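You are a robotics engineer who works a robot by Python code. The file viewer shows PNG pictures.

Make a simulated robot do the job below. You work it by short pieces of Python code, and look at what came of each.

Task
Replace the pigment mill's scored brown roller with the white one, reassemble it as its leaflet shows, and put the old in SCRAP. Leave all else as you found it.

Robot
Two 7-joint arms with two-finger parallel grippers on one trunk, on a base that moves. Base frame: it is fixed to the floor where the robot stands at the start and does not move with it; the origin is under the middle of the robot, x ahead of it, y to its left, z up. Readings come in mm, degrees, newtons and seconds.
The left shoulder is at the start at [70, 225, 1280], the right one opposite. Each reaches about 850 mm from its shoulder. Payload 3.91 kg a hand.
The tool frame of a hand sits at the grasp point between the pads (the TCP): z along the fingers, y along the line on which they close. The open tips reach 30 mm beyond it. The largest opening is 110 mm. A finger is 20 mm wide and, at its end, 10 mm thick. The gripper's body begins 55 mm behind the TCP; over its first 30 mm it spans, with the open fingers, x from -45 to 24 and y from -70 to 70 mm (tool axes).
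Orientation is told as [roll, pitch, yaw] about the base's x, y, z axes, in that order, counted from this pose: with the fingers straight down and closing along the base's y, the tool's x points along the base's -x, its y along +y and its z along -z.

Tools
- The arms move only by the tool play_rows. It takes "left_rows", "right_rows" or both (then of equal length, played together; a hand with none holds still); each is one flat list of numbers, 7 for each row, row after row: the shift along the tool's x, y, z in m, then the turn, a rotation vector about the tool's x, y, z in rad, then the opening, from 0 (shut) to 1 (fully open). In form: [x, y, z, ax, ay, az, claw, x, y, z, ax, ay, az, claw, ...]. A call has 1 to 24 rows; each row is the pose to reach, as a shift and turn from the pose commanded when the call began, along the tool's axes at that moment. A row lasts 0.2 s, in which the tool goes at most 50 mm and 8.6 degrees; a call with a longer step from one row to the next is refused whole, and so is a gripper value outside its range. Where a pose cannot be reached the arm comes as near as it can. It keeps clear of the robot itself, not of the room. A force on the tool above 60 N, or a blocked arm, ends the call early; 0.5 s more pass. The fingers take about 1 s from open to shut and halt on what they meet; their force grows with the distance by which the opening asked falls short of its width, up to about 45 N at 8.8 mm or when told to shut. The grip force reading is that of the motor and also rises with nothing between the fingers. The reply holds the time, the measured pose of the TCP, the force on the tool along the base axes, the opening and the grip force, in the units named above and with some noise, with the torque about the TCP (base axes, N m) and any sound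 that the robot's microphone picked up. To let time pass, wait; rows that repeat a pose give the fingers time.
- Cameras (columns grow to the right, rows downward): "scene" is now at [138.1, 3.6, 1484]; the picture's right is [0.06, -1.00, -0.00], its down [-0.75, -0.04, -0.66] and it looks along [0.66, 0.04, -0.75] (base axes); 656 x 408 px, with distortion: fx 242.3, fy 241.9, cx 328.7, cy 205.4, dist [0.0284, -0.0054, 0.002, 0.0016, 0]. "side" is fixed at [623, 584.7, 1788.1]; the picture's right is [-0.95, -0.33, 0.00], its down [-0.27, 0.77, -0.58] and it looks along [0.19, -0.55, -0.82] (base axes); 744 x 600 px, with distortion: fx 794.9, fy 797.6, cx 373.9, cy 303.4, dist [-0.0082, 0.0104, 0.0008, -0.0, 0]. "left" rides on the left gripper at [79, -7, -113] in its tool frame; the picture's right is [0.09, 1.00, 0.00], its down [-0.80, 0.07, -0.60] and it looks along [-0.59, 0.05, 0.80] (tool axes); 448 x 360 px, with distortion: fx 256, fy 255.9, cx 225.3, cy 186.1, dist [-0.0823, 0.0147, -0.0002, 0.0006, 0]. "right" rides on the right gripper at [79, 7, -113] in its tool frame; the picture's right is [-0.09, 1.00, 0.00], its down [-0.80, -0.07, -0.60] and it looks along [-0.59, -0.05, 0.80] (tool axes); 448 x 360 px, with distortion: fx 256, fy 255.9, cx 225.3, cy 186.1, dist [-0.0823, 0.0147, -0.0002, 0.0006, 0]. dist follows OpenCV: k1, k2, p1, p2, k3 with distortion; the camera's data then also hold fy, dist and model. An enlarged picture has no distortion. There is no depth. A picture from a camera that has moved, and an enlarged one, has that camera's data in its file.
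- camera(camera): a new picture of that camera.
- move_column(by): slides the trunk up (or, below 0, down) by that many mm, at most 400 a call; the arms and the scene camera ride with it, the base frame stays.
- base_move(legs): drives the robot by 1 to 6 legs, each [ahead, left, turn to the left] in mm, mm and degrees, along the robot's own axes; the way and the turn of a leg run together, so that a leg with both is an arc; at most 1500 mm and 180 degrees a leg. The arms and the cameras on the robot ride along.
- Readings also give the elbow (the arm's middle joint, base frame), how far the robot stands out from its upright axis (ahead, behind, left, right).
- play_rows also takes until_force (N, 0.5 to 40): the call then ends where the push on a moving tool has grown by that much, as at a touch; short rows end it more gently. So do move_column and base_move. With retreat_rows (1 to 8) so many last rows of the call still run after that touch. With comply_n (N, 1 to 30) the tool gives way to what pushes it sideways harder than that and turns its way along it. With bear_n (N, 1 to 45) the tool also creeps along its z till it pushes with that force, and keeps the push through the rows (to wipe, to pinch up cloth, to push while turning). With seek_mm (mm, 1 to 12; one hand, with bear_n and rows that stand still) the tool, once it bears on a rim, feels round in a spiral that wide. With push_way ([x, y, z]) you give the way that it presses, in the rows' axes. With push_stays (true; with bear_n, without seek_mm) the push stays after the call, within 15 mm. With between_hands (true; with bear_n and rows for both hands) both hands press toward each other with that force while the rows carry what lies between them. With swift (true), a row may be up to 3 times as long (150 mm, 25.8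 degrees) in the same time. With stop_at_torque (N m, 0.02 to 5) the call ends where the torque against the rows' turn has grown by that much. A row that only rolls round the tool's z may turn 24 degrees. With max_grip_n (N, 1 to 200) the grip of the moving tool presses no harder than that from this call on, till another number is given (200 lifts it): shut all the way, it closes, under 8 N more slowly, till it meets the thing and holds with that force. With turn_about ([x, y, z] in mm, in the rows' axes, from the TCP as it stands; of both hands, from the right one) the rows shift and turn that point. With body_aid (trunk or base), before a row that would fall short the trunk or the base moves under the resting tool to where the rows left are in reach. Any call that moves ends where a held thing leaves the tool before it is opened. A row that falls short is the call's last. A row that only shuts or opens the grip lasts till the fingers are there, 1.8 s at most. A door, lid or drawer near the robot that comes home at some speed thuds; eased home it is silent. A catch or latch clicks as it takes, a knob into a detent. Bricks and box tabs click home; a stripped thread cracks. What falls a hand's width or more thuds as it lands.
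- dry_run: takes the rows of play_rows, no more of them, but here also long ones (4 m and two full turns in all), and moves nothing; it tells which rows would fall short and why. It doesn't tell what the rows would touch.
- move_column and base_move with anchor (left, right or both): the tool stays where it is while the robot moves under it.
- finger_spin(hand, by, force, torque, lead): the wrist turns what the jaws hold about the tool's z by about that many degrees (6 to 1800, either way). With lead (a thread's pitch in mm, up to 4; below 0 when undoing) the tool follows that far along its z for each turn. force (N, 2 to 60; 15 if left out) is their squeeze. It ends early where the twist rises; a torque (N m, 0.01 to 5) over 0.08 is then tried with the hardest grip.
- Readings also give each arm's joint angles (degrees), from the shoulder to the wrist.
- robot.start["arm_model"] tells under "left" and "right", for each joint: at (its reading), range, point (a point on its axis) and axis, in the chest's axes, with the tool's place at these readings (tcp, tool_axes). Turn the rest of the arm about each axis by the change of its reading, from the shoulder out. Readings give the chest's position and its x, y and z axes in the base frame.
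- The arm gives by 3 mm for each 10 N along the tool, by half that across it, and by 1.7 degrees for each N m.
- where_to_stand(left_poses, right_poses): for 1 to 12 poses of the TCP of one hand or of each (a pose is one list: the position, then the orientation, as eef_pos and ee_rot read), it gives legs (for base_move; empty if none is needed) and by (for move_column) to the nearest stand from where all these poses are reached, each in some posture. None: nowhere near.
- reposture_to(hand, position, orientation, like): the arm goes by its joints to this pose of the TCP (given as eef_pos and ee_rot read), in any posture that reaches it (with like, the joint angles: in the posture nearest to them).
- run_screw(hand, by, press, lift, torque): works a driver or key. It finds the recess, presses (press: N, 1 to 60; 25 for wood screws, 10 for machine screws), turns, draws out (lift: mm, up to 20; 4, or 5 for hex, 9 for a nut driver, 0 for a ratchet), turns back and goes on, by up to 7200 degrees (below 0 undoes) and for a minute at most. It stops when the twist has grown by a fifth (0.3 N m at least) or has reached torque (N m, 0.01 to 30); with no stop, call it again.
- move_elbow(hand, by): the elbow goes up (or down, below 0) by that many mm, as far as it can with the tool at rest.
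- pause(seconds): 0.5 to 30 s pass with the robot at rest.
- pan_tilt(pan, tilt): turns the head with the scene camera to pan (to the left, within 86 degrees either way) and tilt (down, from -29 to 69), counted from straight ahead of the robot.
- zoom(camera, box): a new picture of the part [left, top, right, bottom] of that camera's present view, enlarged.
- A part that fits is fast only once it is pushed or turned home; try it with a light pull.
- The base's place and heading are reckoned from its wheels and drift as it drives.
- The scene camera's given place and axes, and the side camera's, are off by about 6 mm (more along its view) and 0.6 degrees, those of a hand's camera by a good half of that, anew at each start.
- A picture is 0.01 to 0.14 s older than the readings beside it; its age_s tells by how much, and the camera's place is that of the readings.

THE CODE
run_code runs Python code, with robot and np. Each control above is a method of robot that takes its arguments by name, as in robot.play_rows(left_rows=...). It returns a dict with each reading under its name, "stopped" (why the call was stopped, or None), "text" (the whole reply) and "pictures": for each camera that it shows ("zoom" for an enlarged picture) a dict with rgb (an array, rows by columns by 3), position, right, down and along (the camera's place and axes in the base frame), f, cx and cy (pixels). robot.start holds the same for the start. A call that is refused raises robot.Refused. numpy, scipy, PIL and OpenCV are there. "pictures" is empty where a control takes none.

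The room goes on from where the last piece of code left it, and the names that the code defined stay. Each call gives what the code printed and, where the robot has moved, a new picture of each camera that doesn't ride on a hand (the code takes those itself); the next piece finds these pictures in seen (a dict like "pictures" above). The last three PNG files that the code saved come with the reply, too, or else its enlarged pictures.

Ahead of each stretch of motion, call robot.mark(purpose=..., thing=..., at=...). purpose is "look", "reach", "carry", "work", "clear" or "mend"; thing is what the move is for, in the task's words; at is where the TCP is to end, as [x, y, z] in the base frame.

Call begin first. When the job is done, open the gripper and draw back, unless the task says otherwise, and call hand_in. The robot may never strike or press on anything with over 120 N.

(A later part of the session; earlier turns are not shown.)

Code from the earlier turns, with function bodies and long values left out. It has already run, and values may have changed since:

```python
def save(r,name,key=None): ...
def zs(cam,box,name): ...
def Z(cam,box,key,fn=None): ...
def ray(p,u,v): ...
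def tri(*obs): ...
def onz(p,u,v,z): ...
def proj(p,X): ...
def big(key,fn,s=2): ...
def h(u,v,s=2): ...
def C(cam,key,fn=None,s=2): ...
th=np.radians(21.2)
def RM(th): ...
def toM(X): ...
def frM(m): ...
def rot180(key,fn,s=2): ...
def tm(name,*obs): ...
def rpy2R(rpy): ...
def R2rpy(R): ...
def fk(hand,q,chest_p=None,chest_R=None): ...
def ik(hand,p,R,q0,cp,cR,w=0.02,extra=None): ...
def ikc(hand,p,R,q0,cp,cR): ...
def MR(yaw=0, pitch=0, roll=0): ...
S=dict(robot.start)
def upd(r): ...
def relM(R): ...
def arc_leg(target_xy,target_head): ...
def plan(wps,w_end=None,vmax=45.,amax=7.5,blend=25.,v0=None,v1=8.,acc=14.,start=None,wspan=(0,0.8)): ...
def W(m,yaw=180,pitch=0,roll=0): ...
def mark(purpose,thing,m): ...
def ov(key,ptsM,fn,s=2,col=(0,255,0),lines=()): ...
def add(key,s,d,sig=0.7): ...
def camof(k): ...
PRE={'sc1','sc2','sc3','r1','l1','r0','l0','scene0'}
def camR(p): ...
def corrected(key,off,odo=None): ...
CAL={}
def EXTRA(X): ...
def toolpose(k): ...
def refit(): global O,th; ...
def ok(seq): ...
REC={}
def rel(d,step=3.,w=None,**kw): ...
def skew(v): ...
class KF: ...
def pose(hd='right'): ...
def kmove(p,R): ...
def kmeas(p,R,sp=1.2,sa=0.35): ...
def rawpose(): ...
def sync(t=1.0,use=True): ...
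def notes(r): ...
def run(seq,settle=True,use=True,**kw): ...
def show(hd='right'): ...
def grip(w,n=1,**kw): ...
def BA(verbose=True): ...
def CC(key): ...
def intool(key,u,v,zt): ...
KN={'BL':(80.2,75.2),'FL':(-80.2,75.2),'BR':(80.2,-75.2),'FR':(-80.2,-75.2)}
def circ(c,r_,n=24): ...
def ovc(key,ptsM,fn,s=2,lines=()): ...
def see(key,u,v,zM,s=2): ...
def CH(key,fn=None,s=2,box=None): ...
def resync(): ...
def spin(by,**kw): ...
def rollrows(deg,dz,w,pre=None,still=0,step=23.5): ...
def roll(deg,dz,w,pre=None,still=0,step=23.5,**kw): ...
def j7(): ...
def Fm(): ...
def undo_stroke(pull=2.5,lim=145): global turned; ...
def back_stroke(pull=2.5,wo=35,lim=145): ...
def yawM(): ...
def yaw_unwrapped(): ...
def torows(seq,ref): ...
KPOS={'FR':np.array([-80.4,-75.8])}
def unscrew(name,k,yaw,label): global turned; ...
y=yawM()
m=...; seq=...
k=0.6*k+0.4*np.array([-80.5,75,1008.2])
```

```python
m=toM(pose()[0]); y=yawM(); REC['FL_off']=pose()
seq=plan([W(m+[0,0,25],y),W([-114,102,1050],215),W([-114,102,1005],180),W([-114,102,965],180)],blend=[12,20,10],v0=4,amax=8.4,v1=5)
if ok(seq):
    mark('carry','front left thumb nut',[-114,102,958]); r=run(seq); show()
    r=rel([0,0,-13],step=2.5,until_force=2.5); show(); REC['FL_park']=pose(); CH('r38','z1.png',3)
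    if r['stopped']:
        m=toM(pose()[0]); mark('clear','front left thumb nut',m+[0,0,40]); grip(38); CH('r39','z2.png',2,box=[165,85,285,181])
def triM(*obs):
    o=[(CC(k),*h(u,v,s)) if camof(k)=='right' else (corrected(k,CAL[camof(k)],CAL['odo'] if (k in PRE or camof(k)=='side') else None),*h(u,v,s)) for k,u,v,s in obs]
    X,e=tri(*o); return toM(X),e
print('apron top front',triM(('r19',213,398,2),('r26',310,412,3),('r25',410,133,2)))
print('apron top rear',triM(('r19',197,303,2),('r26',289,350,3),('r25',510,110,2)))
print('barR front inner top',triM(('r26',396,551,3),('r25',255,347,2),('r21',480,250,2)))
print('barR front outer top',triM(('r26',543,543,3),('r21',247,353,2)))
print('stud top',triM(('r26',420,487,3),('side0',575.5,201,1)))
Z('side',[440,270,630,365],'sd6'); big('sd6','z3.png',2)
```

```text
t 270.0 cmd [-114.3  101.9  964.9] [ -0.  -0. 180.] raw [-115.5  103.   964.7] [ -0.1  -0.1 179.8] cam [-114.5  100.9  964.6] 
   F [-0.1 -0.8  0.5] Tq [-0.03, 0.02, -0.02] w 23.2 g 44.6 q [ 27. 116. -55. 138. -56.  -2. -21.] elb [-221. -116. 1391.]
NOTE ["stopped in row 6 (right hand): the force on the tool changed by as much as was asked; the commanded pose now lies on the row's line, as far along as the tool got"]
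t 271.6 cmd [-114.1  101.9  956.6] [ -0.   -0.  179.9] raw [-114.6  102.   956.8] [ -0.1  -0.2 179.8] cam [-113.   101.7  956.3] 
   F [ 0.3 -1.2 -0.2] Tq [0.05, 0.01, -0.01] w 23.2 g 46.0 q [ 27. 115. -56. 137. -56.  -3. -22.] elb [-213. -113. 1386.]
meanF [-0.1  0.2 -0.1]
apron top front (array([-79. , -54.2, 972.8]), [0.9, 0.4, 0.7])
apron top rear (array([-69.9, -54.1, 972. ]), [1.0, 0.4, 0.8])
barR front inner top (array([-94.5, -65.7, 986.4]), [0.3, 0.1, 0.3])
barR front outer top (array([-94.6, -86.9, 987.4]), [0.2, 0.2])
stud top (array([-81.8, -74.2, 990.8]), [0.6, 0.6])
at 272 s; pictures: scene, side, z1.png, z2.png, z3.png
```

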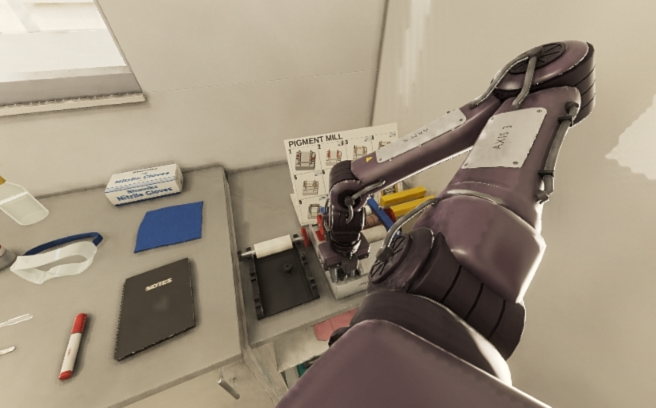

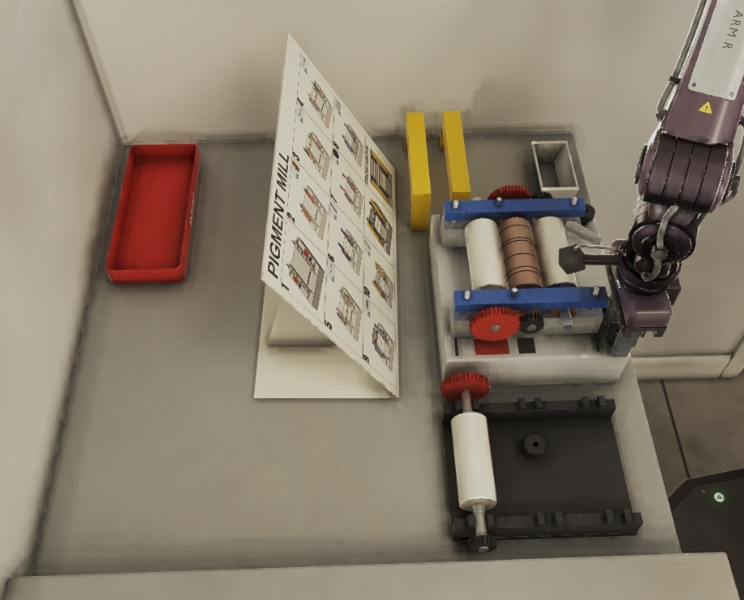

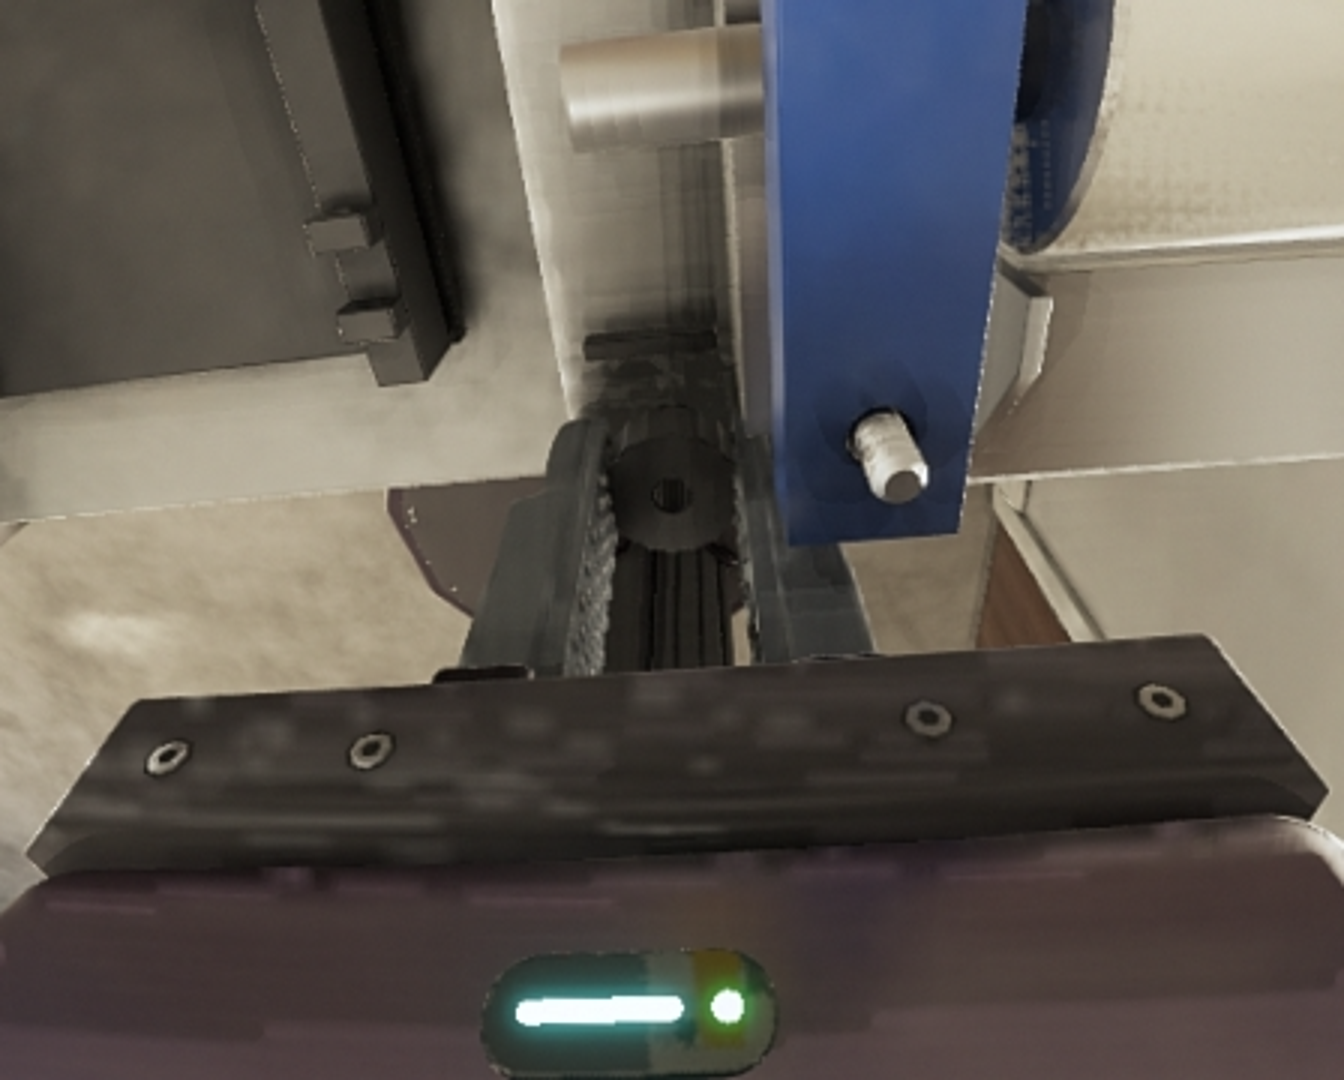

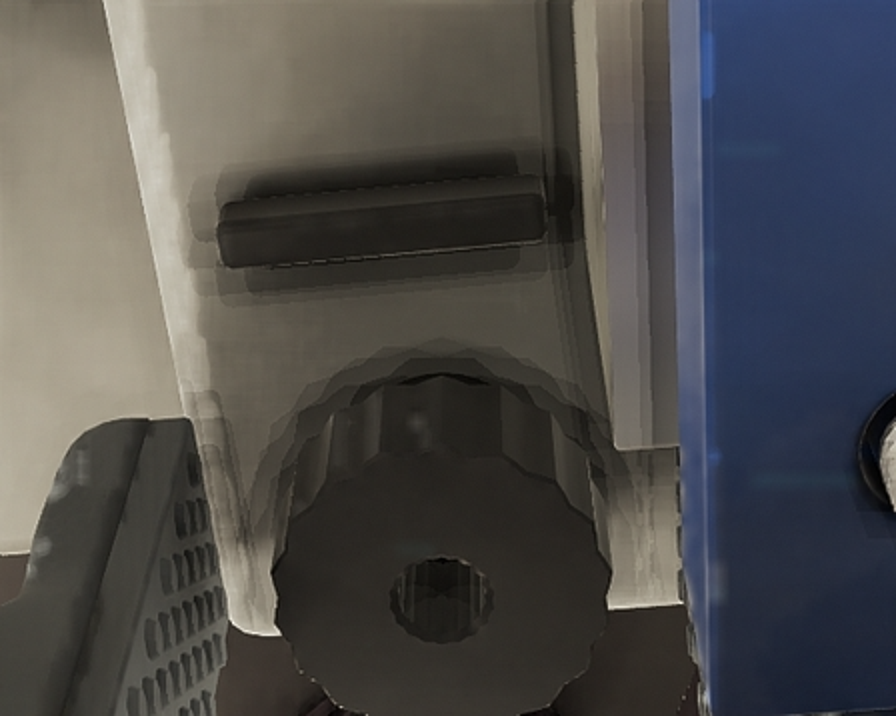

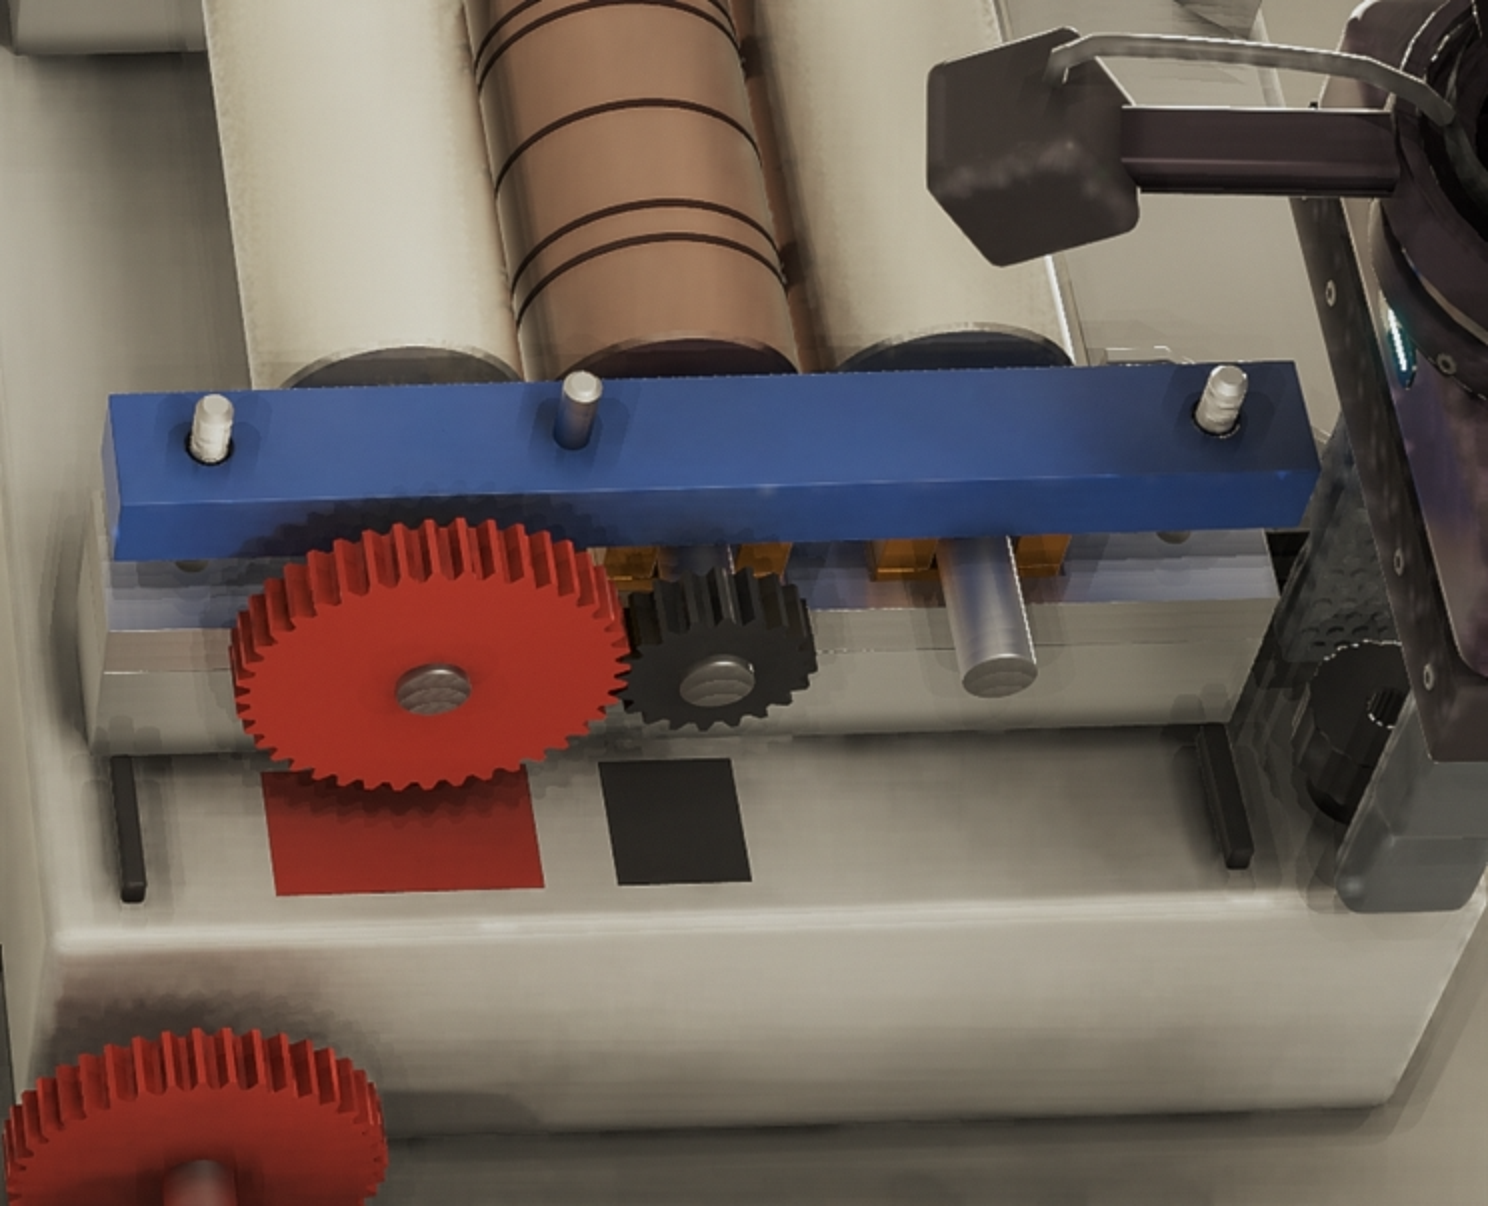

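```python
m=toM(pose()[0])
seq=plan([W(m+[0,0,85],180),W([-76,75,1045],180),W([-76,75,1004.5],180)],blend=[18,15],w_end=31,wspan=(0.3,0.7),v1=4,vmax=35)
if ok(seq):
    mark('reach','left blue bar',[-76,75,1004.5]); r=run(seq); show(); CH('r40','z1.png',3)
    if np.linalg.norm(S['right_force'])<4:
        grip(0); show(); REC['barL_home']=pose(); CH('r41','z2.png',2); CH('r41z','z3.png',2,box=[165,85,285,181])
```

```text
t 274.1 cmd [ -75.9   75.  1005.1] [   0.    0. -180.] raw [ -75.3   75.5 1006.4] [   0.    -0.1 -179.7] cam [ -76.1   74.7 1006.4] 
   F [-1.1 -0.8  1.2] Tq [-0.03, 0.04, 0.0] w 31.5 g 0.1 q [ 30. 122. -52. 132. -59.   9. -28.] elb [-243. -113. 1415.]
meanF [-0.  -0.2  0.3]
t 275.1 cmd [ -75.8   74.8 1005.1] [   0.    -0.  -179.9] raw [ -75.    74.8 1006.5] [   0.    -0.2 -179.7] cam [ -75.    73.3 1004.6] 
   F [0.2 0.  0. ] Tq [0.02, -0.01, -0.01] w 21.6 g 45.0 q [ 30. 122. -52. 132. -59.   9. -28.] elb [-243. -113. 1415.]
at 275 s; pictures: scene, side, z1.png, z2.png, z3.png
```

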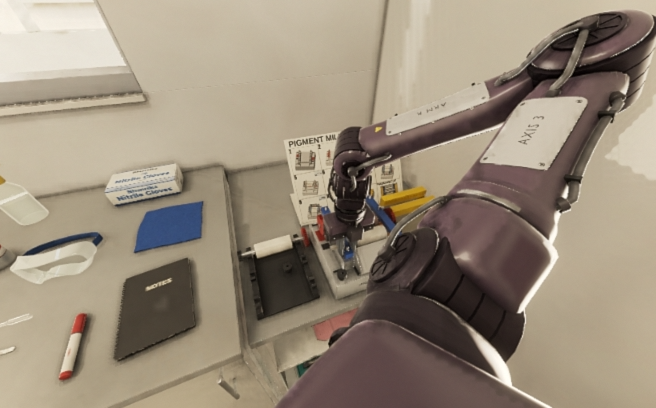

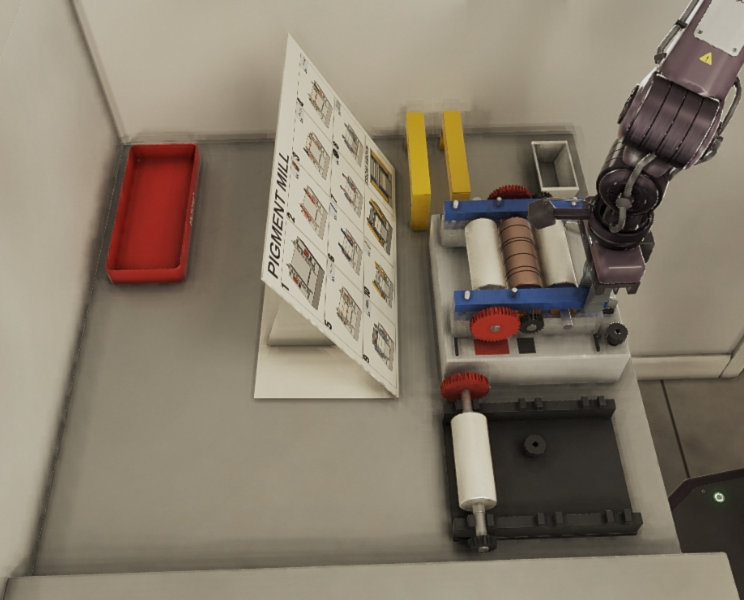

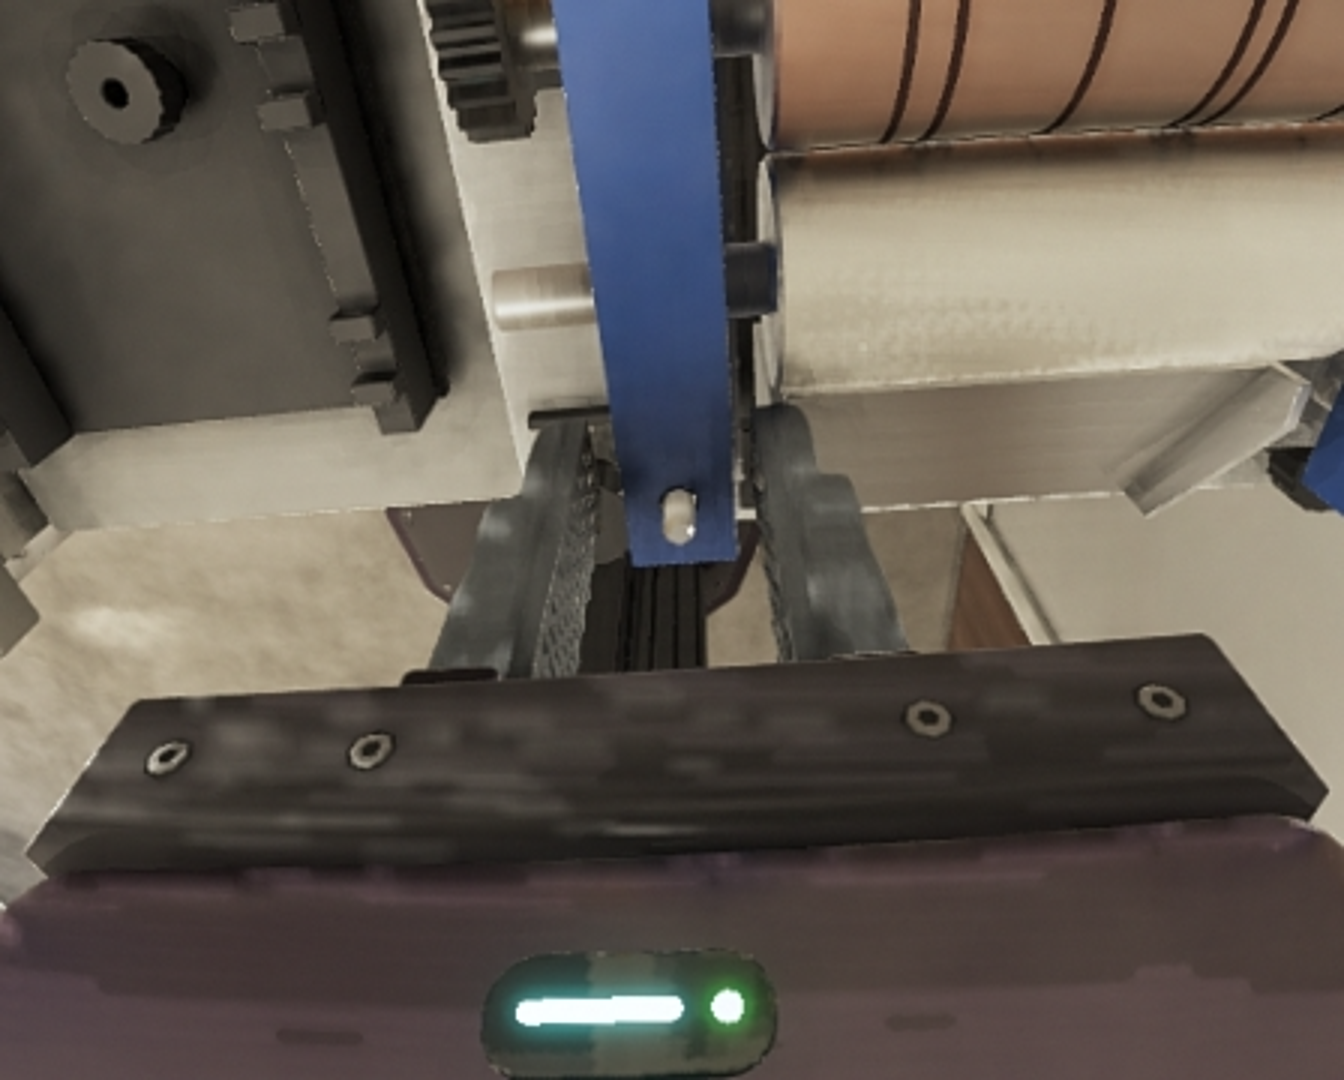

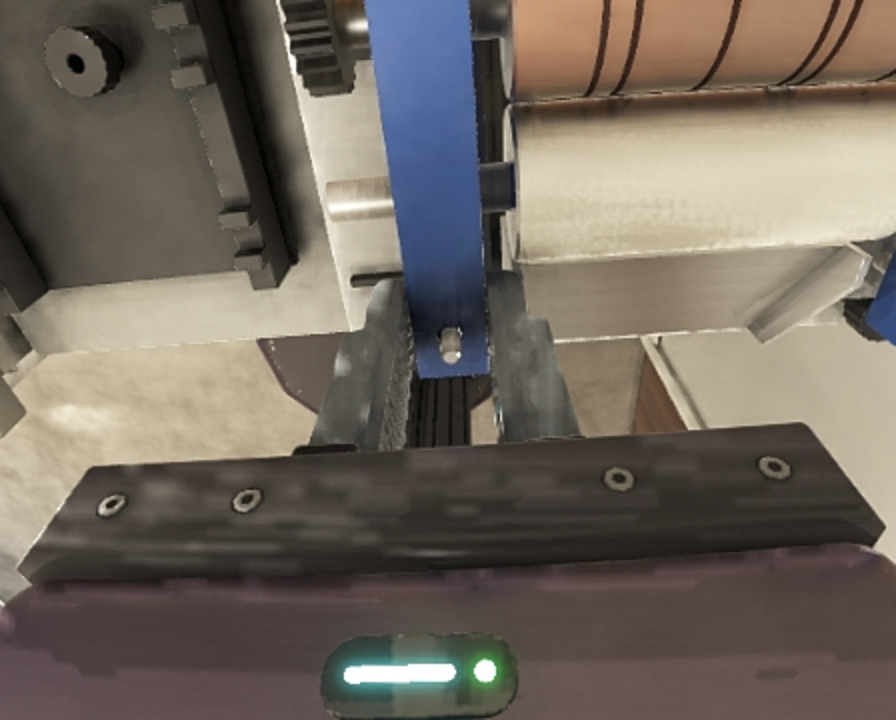

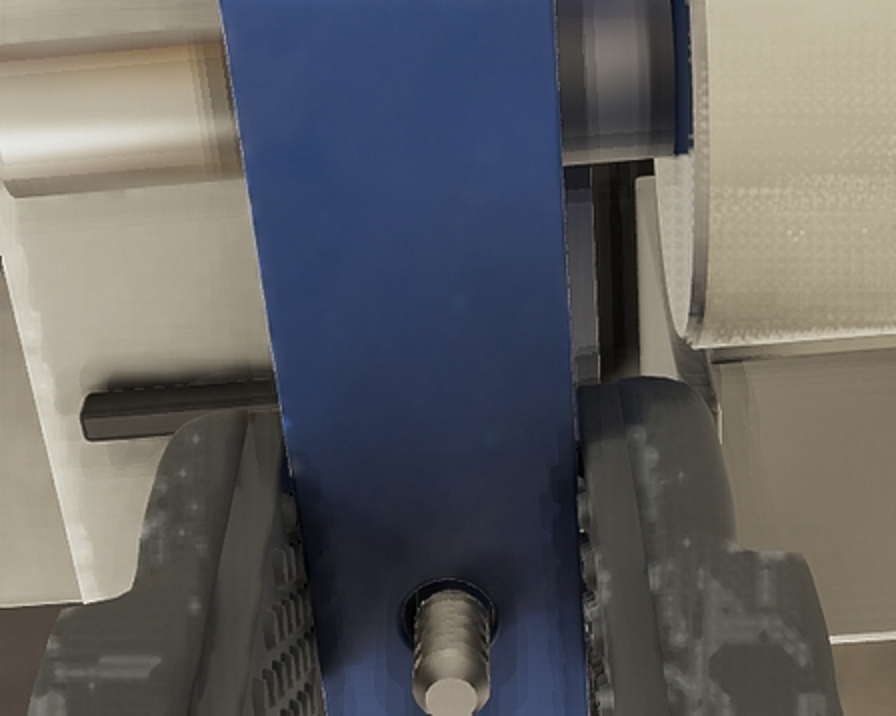

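```python
mark('carry','left blue bar',[-140,155,881])
r=rel([0,0,34],step=4,until_force=12); show(); CH('r42','z2.png',2); Z('side',[440,250,630,345],'sd7'); big('sd7','z3.png',2)
```

```text
t 277.4 cmd [ -75.6   74.9 1039.1] [   0.    -0.  -179.9] raw [ -75.1   75.  1038.8] [   0.1   -0.2 -179.7] cam [ -74.6   74.8 1039.4] 
   F [-0.3  0.4 -1.5] Tq [-0.03, 0.14, 0.0] w 21.6 g 45.3 q [ 32. 126. -48. 134. -62.  15. -27.] elb [-259. -117. 1427.]
at 277 s; pictures: scene, side, z2.png, z3.png
```

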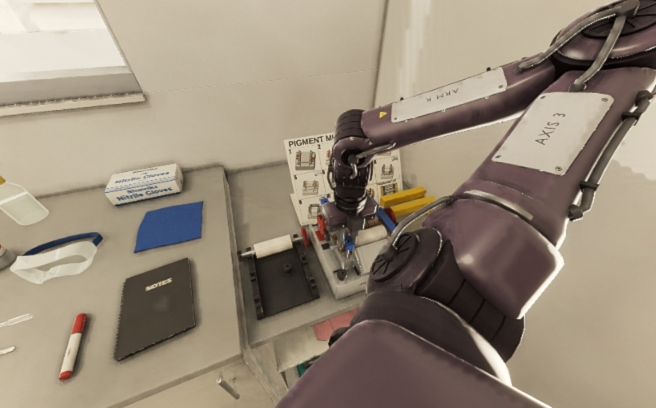

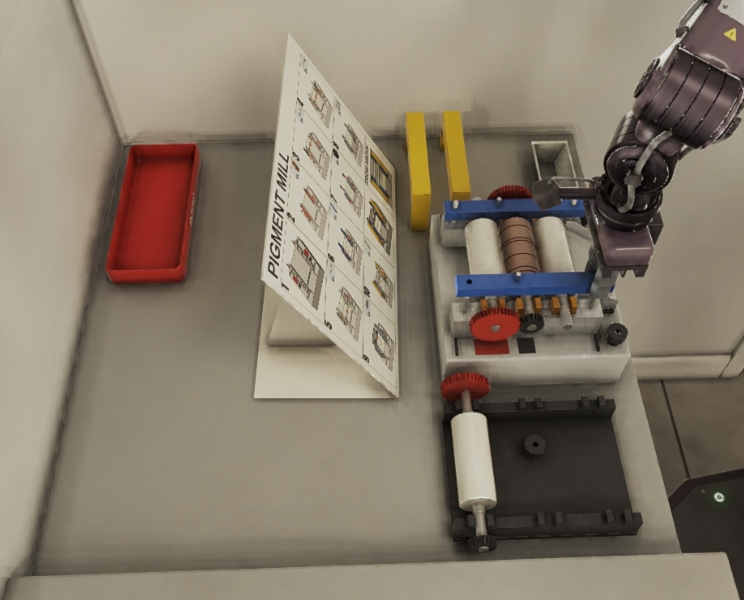

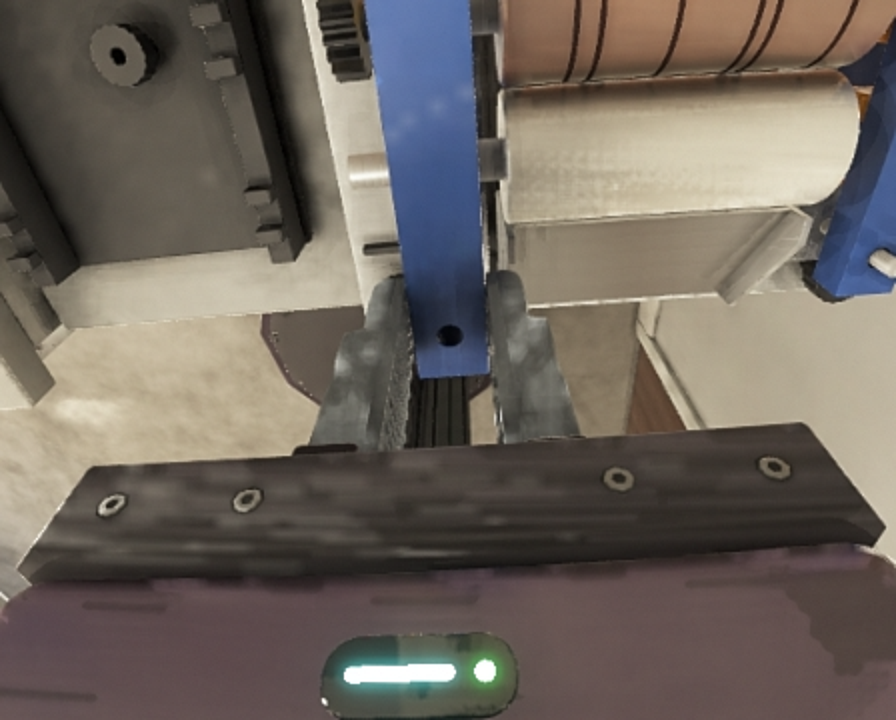

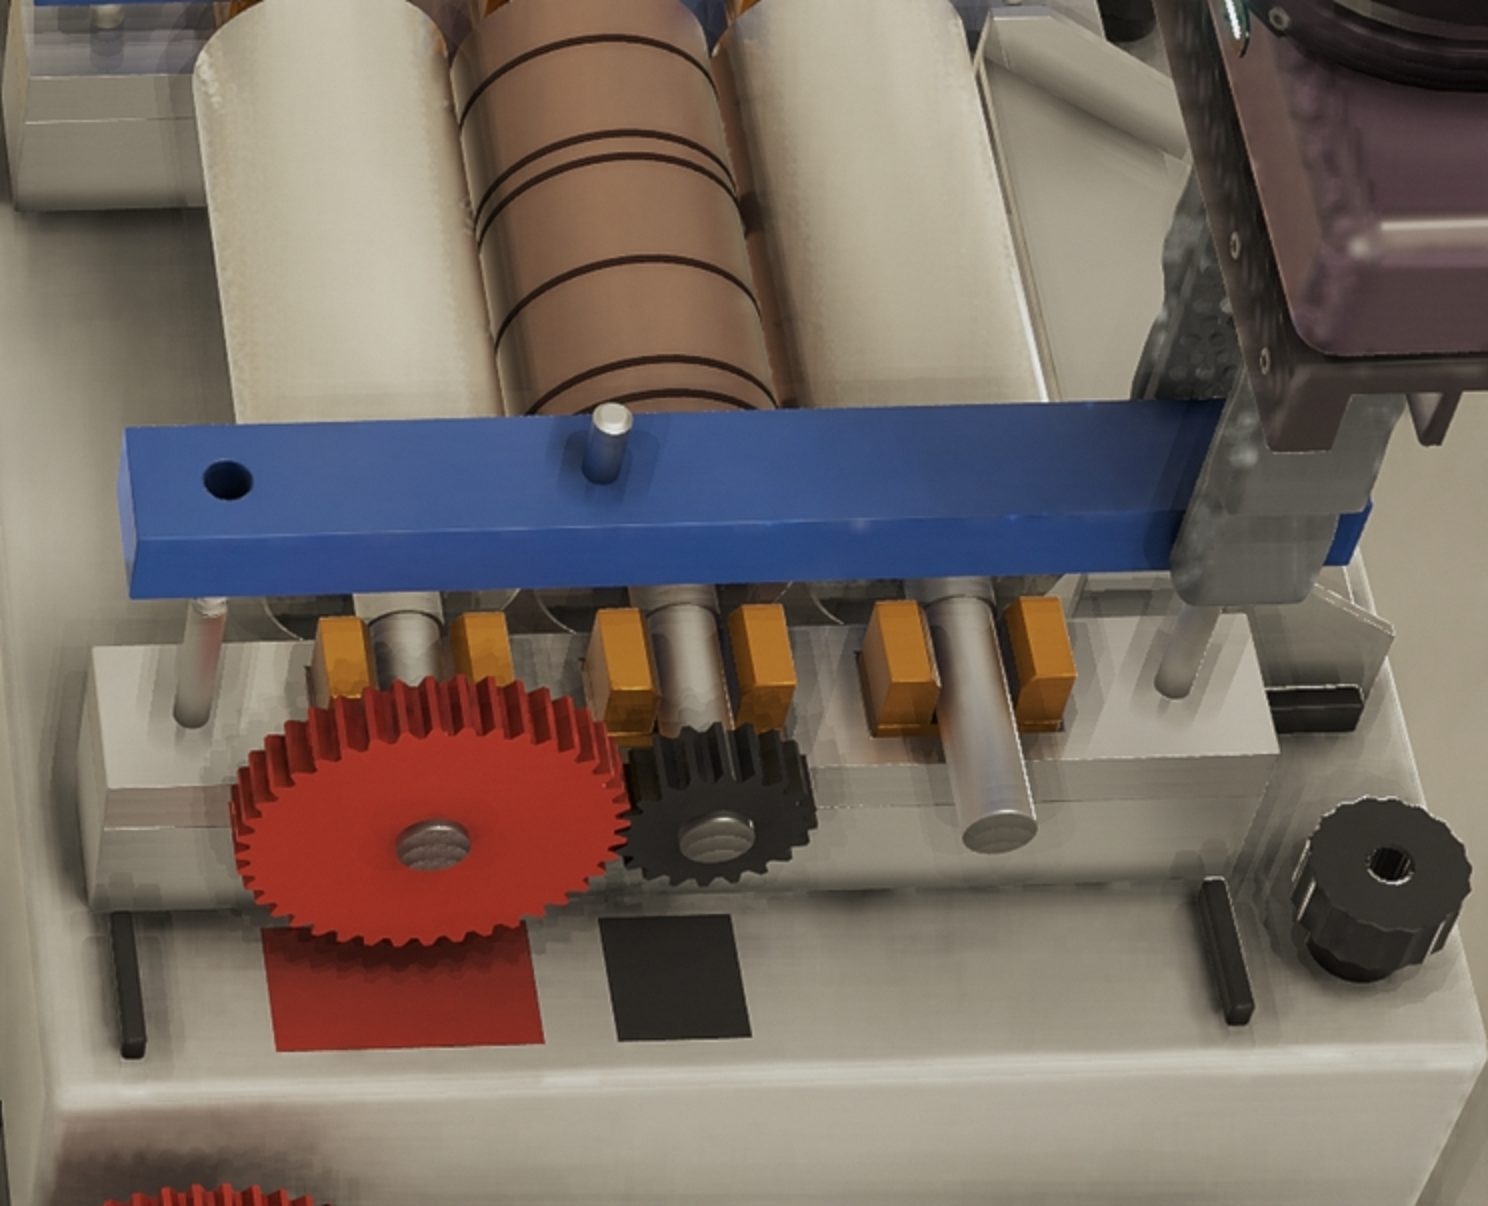

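```python
print('cart edge',see('r40',55,533,847,3),see('r40',523,497,847,3),'rack edge',see('r40',70,432,853,3),see('r40',370,405,853,3),'rail end',see('r40',383,434,878,3),see('r40',416,430,878,3))
m=toM(pose()[0])
seq=plan([W(m+[0,0,15],180),W([-125,145,1055],235),W([-137,155,1000],270),W([-137,155,890],270)],blend=[10,30,30],v0=8,amax=7,v1=5)
if ok(seq):
    r=run(seq); show(); CH('r43','z1.png',3)
```

```text
cart edge [-156.3  360.2  847. ] [-157.9  145.5  847. ] rack edge [-107.3  318.5  853. ] [-109.3  192.8  853. ] rail end [-109.7  179.6  878. ] [-109.4  167.6  878. ]
t 281.7 cmd [-136.9  155.1  890. ] [  0.   0. -90.] raw [-138.3  155.1  890.2] [  0.3   0.3 -90.3] cam [-136.2  154.8  889.5] 
   F [-0.   0.8 -1.8] Tq [-0.14, -0.01, -0.03] w 21.6 g 44.7 q [  26.   94.  -60.  132.  -61.  -20. -106.] elb [-163. -101. 1287.]
at 282 s; pictures: scene, side, z1.png
```

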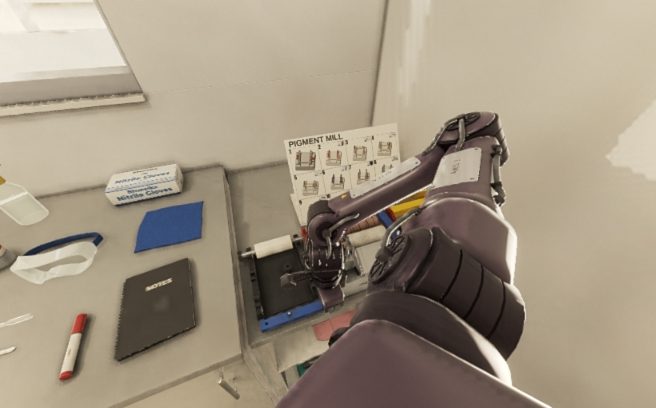

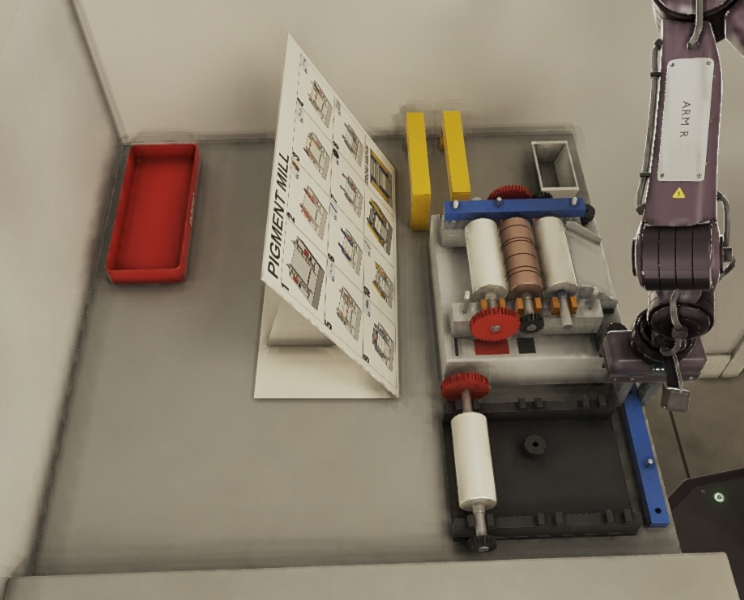

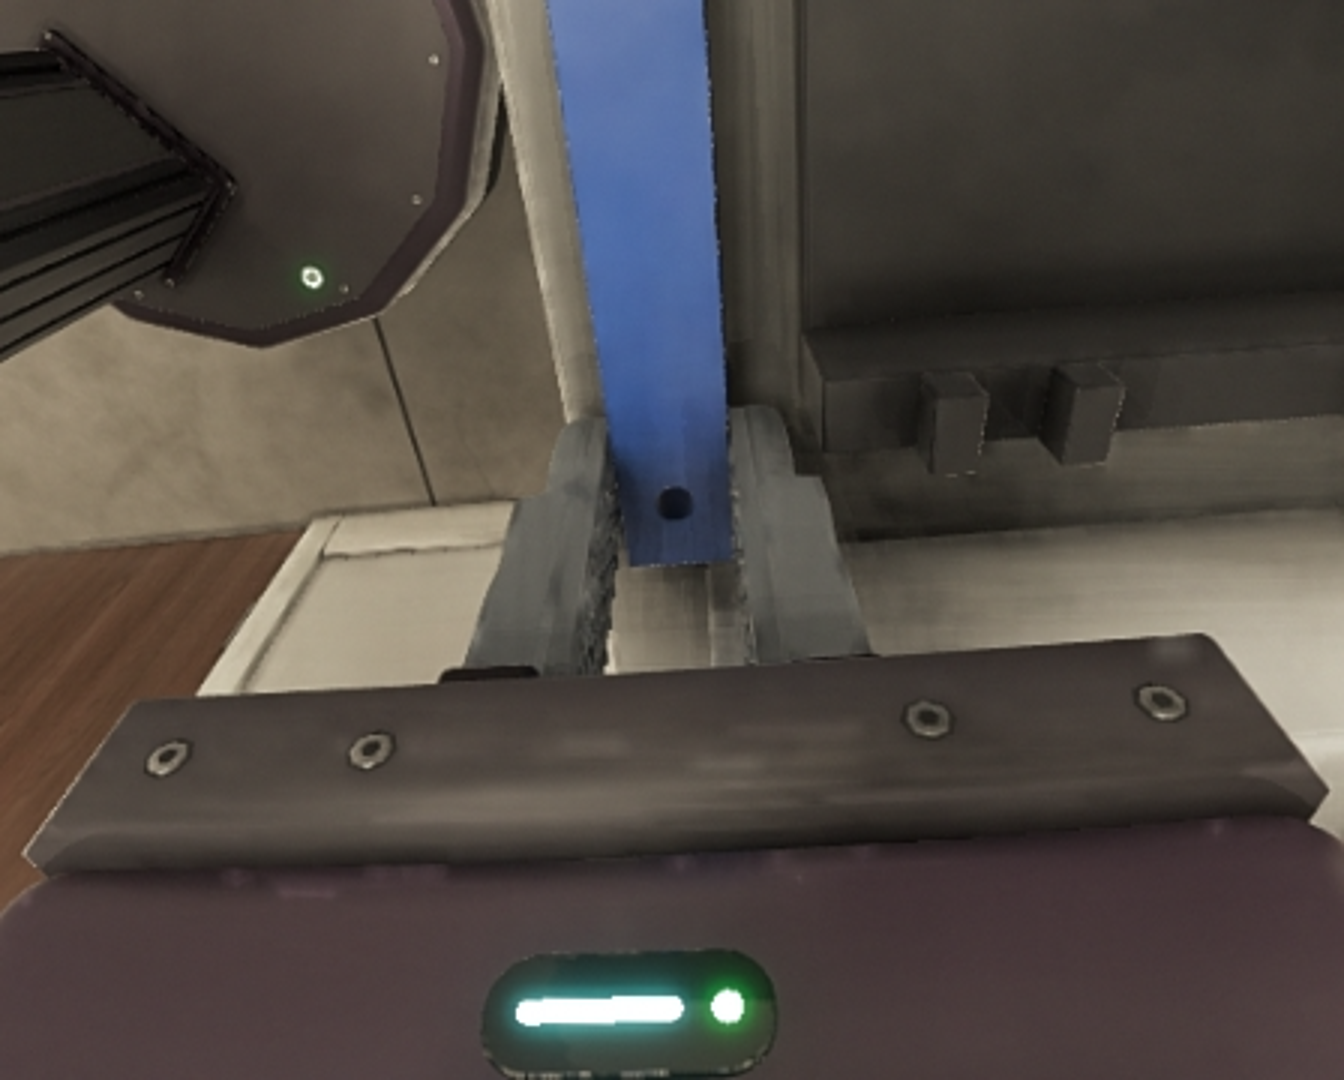

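```python
r=rel([1.5,0,-12],step=2.5,until_force=4); show(); REC['barL_park']=pose()
if r['stopped']:
    m=toM(pose()[0]); mark('clear','left blue bar',m+[0,0,40]); grip(31); CH('r44','z1.png',2)
    seq=plan([W(m+[0,0,140],255),W([-100,20,1060],205),W([-76,-75.6,1050],180),W([-76,-75.6,1005],180)],blend=[40,40,20],v1=4)
    if ok(seq):
        mark('reach','right blue bar',[-76,-75.6,1005]); r=run(seq); show(); CH('r45','z2.png',3)
```

```text
NOTE ["stopped in row 4 (right hand): the force on the tool changed by as much as was asked; the commanded pose now lies on the row's line, as far along as the tool got"]
t 282.9 cmd [-136.2  155.   884.1] [  0.1   0.1 -90.1] raw [-137.3  155.1  884.4] [  0.2   0.2 -90.3] cam [-136.3  153.8  883.4] 
   F [-0.4  0.4 -1.3] Tq [-0.12, 0.01, -0.03] w 21.6 g 45.0 q [  25.   93.  -60.  132.  -60.  -20. -107.] elb [-163. -100. 1286.]
meanF [-0.1 -0.2 -1. ]
t 287.8 cmd [ -76.2  -75.4 1005.3] [  0.   0. 180.] raw [ -77.   -74.2 1006.3] [  0.    0.1 179.9] cam [ -76.6  -74.4 1005.5] 
   F [ 0.1 -0.1 -0.2] Tq [0.02, -0.01, -0.05] w 30.7 g 0.2 q [ 53. 133. -80. 120. -61.  12. -59.] elb [-329. -148. 1399.]
at 288 s; pictures: scene, side, z1.png, z2.png
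```

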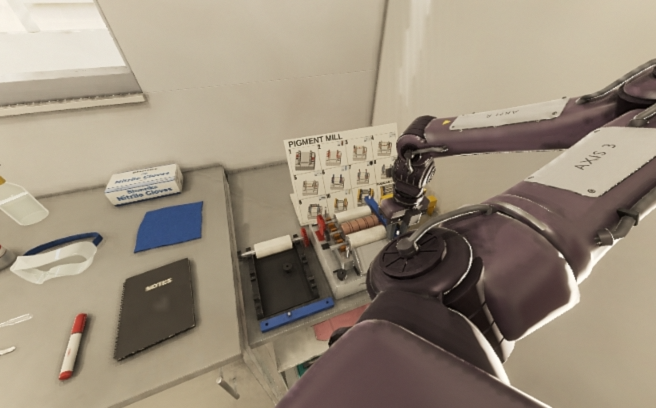

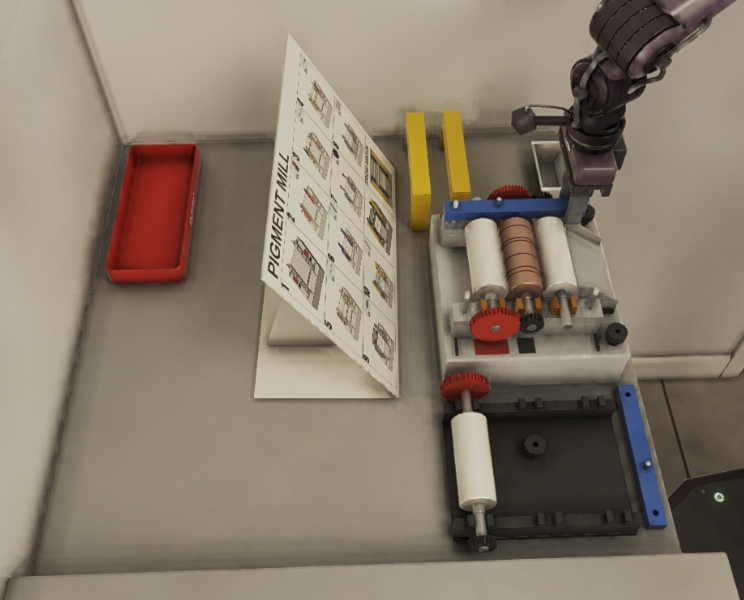

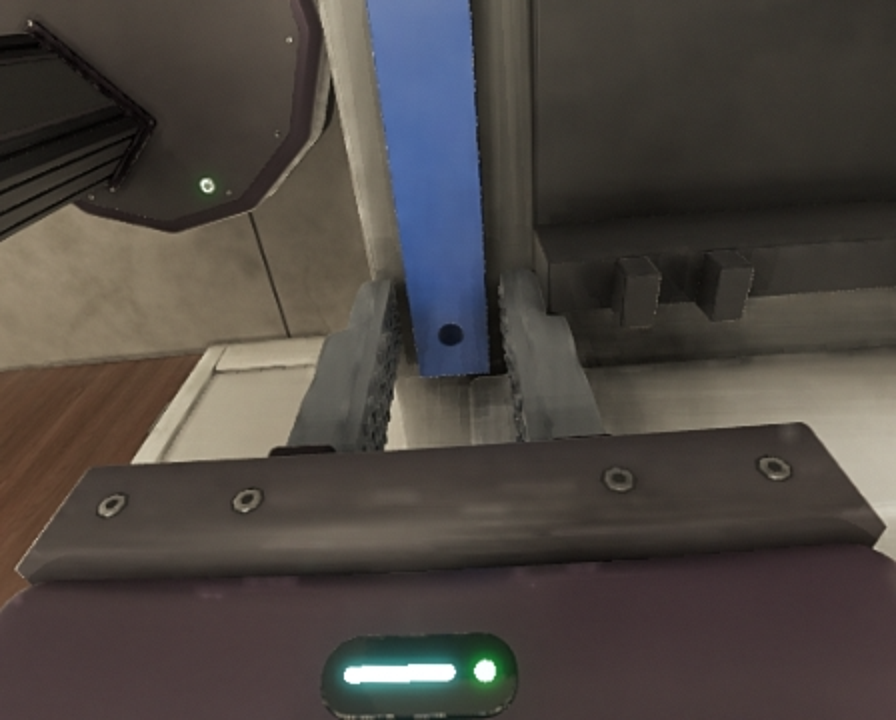

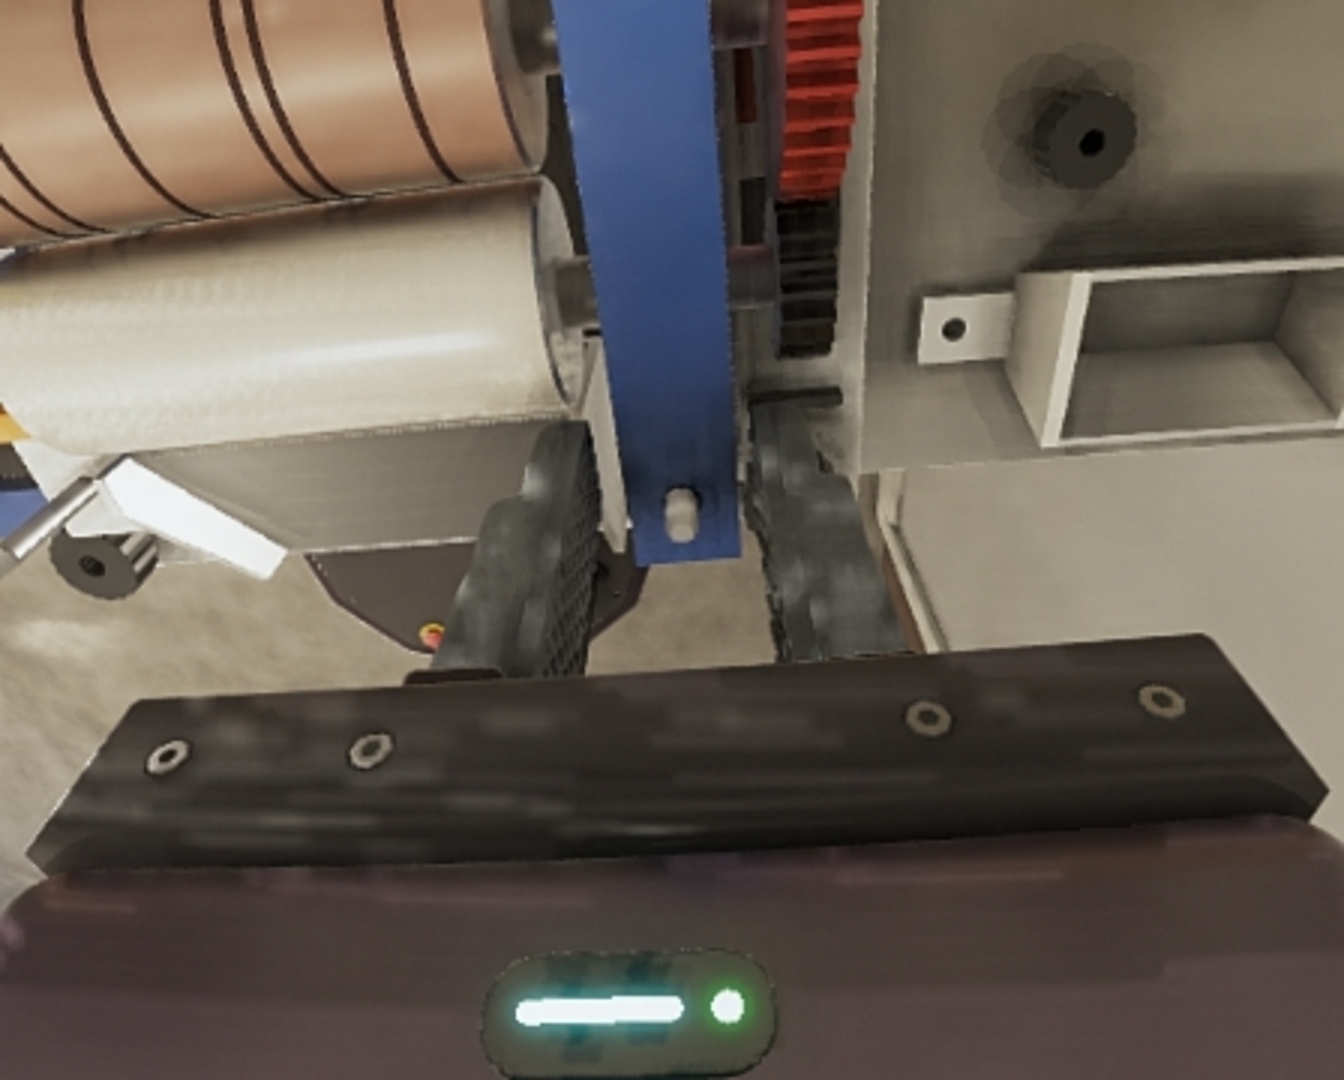

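```python
print(see('r45',637,562,986.5,3),see('r45',741,556,986.5,3),see('r40',632,566,986.5,3),see('r40',737,560,986.5,3))
p,R=pose(); run([(p+RM(th)@[0,-0.7,0],R,26.)],settle=False); grip(0); show(); REC['barR_home']=pose(); CH('r46'); CH('r46z','z1.png',2,box=[165,85,285,181])
mark('carry','right blue bar',[5,-175,884])
r=rel([0,0,34],step=4,until_force=12,settle=False); 
if not r['stopped']:
    m=toM(pose()[0])
    seq=plan([W(m+[0,0,12],180),W([-10,-165,1050],120),W([5,-175,1000],90),W([5,-175,890],90)],blend=[8,30,30],v0=8,amax=7,v1=5)
    if ok(seq):
        r=run(seq); show(); CH('r47','z2.png',2)
        r=rel([0,0,-12],step=2.5,until_force=4); show(); REC['barR_park']=pose()
```

```text
[-92.4 -66.2 986.5] [-92.8 -87.6 986.5] [-92.9  85.3 986.5] [-93.2  63.7 986.5]
meanF [-0.  -0.1  0.2]
t 289.6 cmd [ -76.1  -76.1 1005.3] [  0.   0. 180.] raw [ -77.   -76.4 1005.7] [  0.   -0.2 179.9] cam [ -75.   -75.5 1005.1] 
   F [-0.  -0.6  0.1] Tq [0.02, -0.02, 0.0] w 21.8 g 45.1 q [ 53. 133. -80. 119. -62.  12. -59.] elb [-327. -147. 1398.]
t 296.1 cmd [   5.2 -174.9  890.5] [-0.  0. 90.] raw [   5.1 -174.   891.6] [-0.1  0.  90.2] cam [   5.6 -174.9  891.7] 
   F [ 0.9  0.3 -2. ] Tq [0.12, 0.01, 0.0] w 21.8 g 45.2 q [ 56. 110. -99.  82. -49.  17.  16.] elb [-233. -144. 1329.]
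NOTE ["stopped in row 5 (right hand): the force on the tool changed by as much as was asked; the commanded pose now lies on the row's line, as far along as the tool got"]
t 297.6 cmd [   5.4 -174.9  883.3] [-0.   0.  90.1] raw [   5.6 -174.3  882.9] [-0.1  0.  90.2] cam [   6.3 -175.7  883.8] 
   F [ 1.3 -0.8 -0.3] Tq [0.16, 0.06, 0.0] w 21.8 g 44.8 q [  55.  110. -100.   81.  -48.   17.   16.] elb [-233. -142. 1323.]
at 298 s; pictures: scene, side, z1.png, z2.png
```

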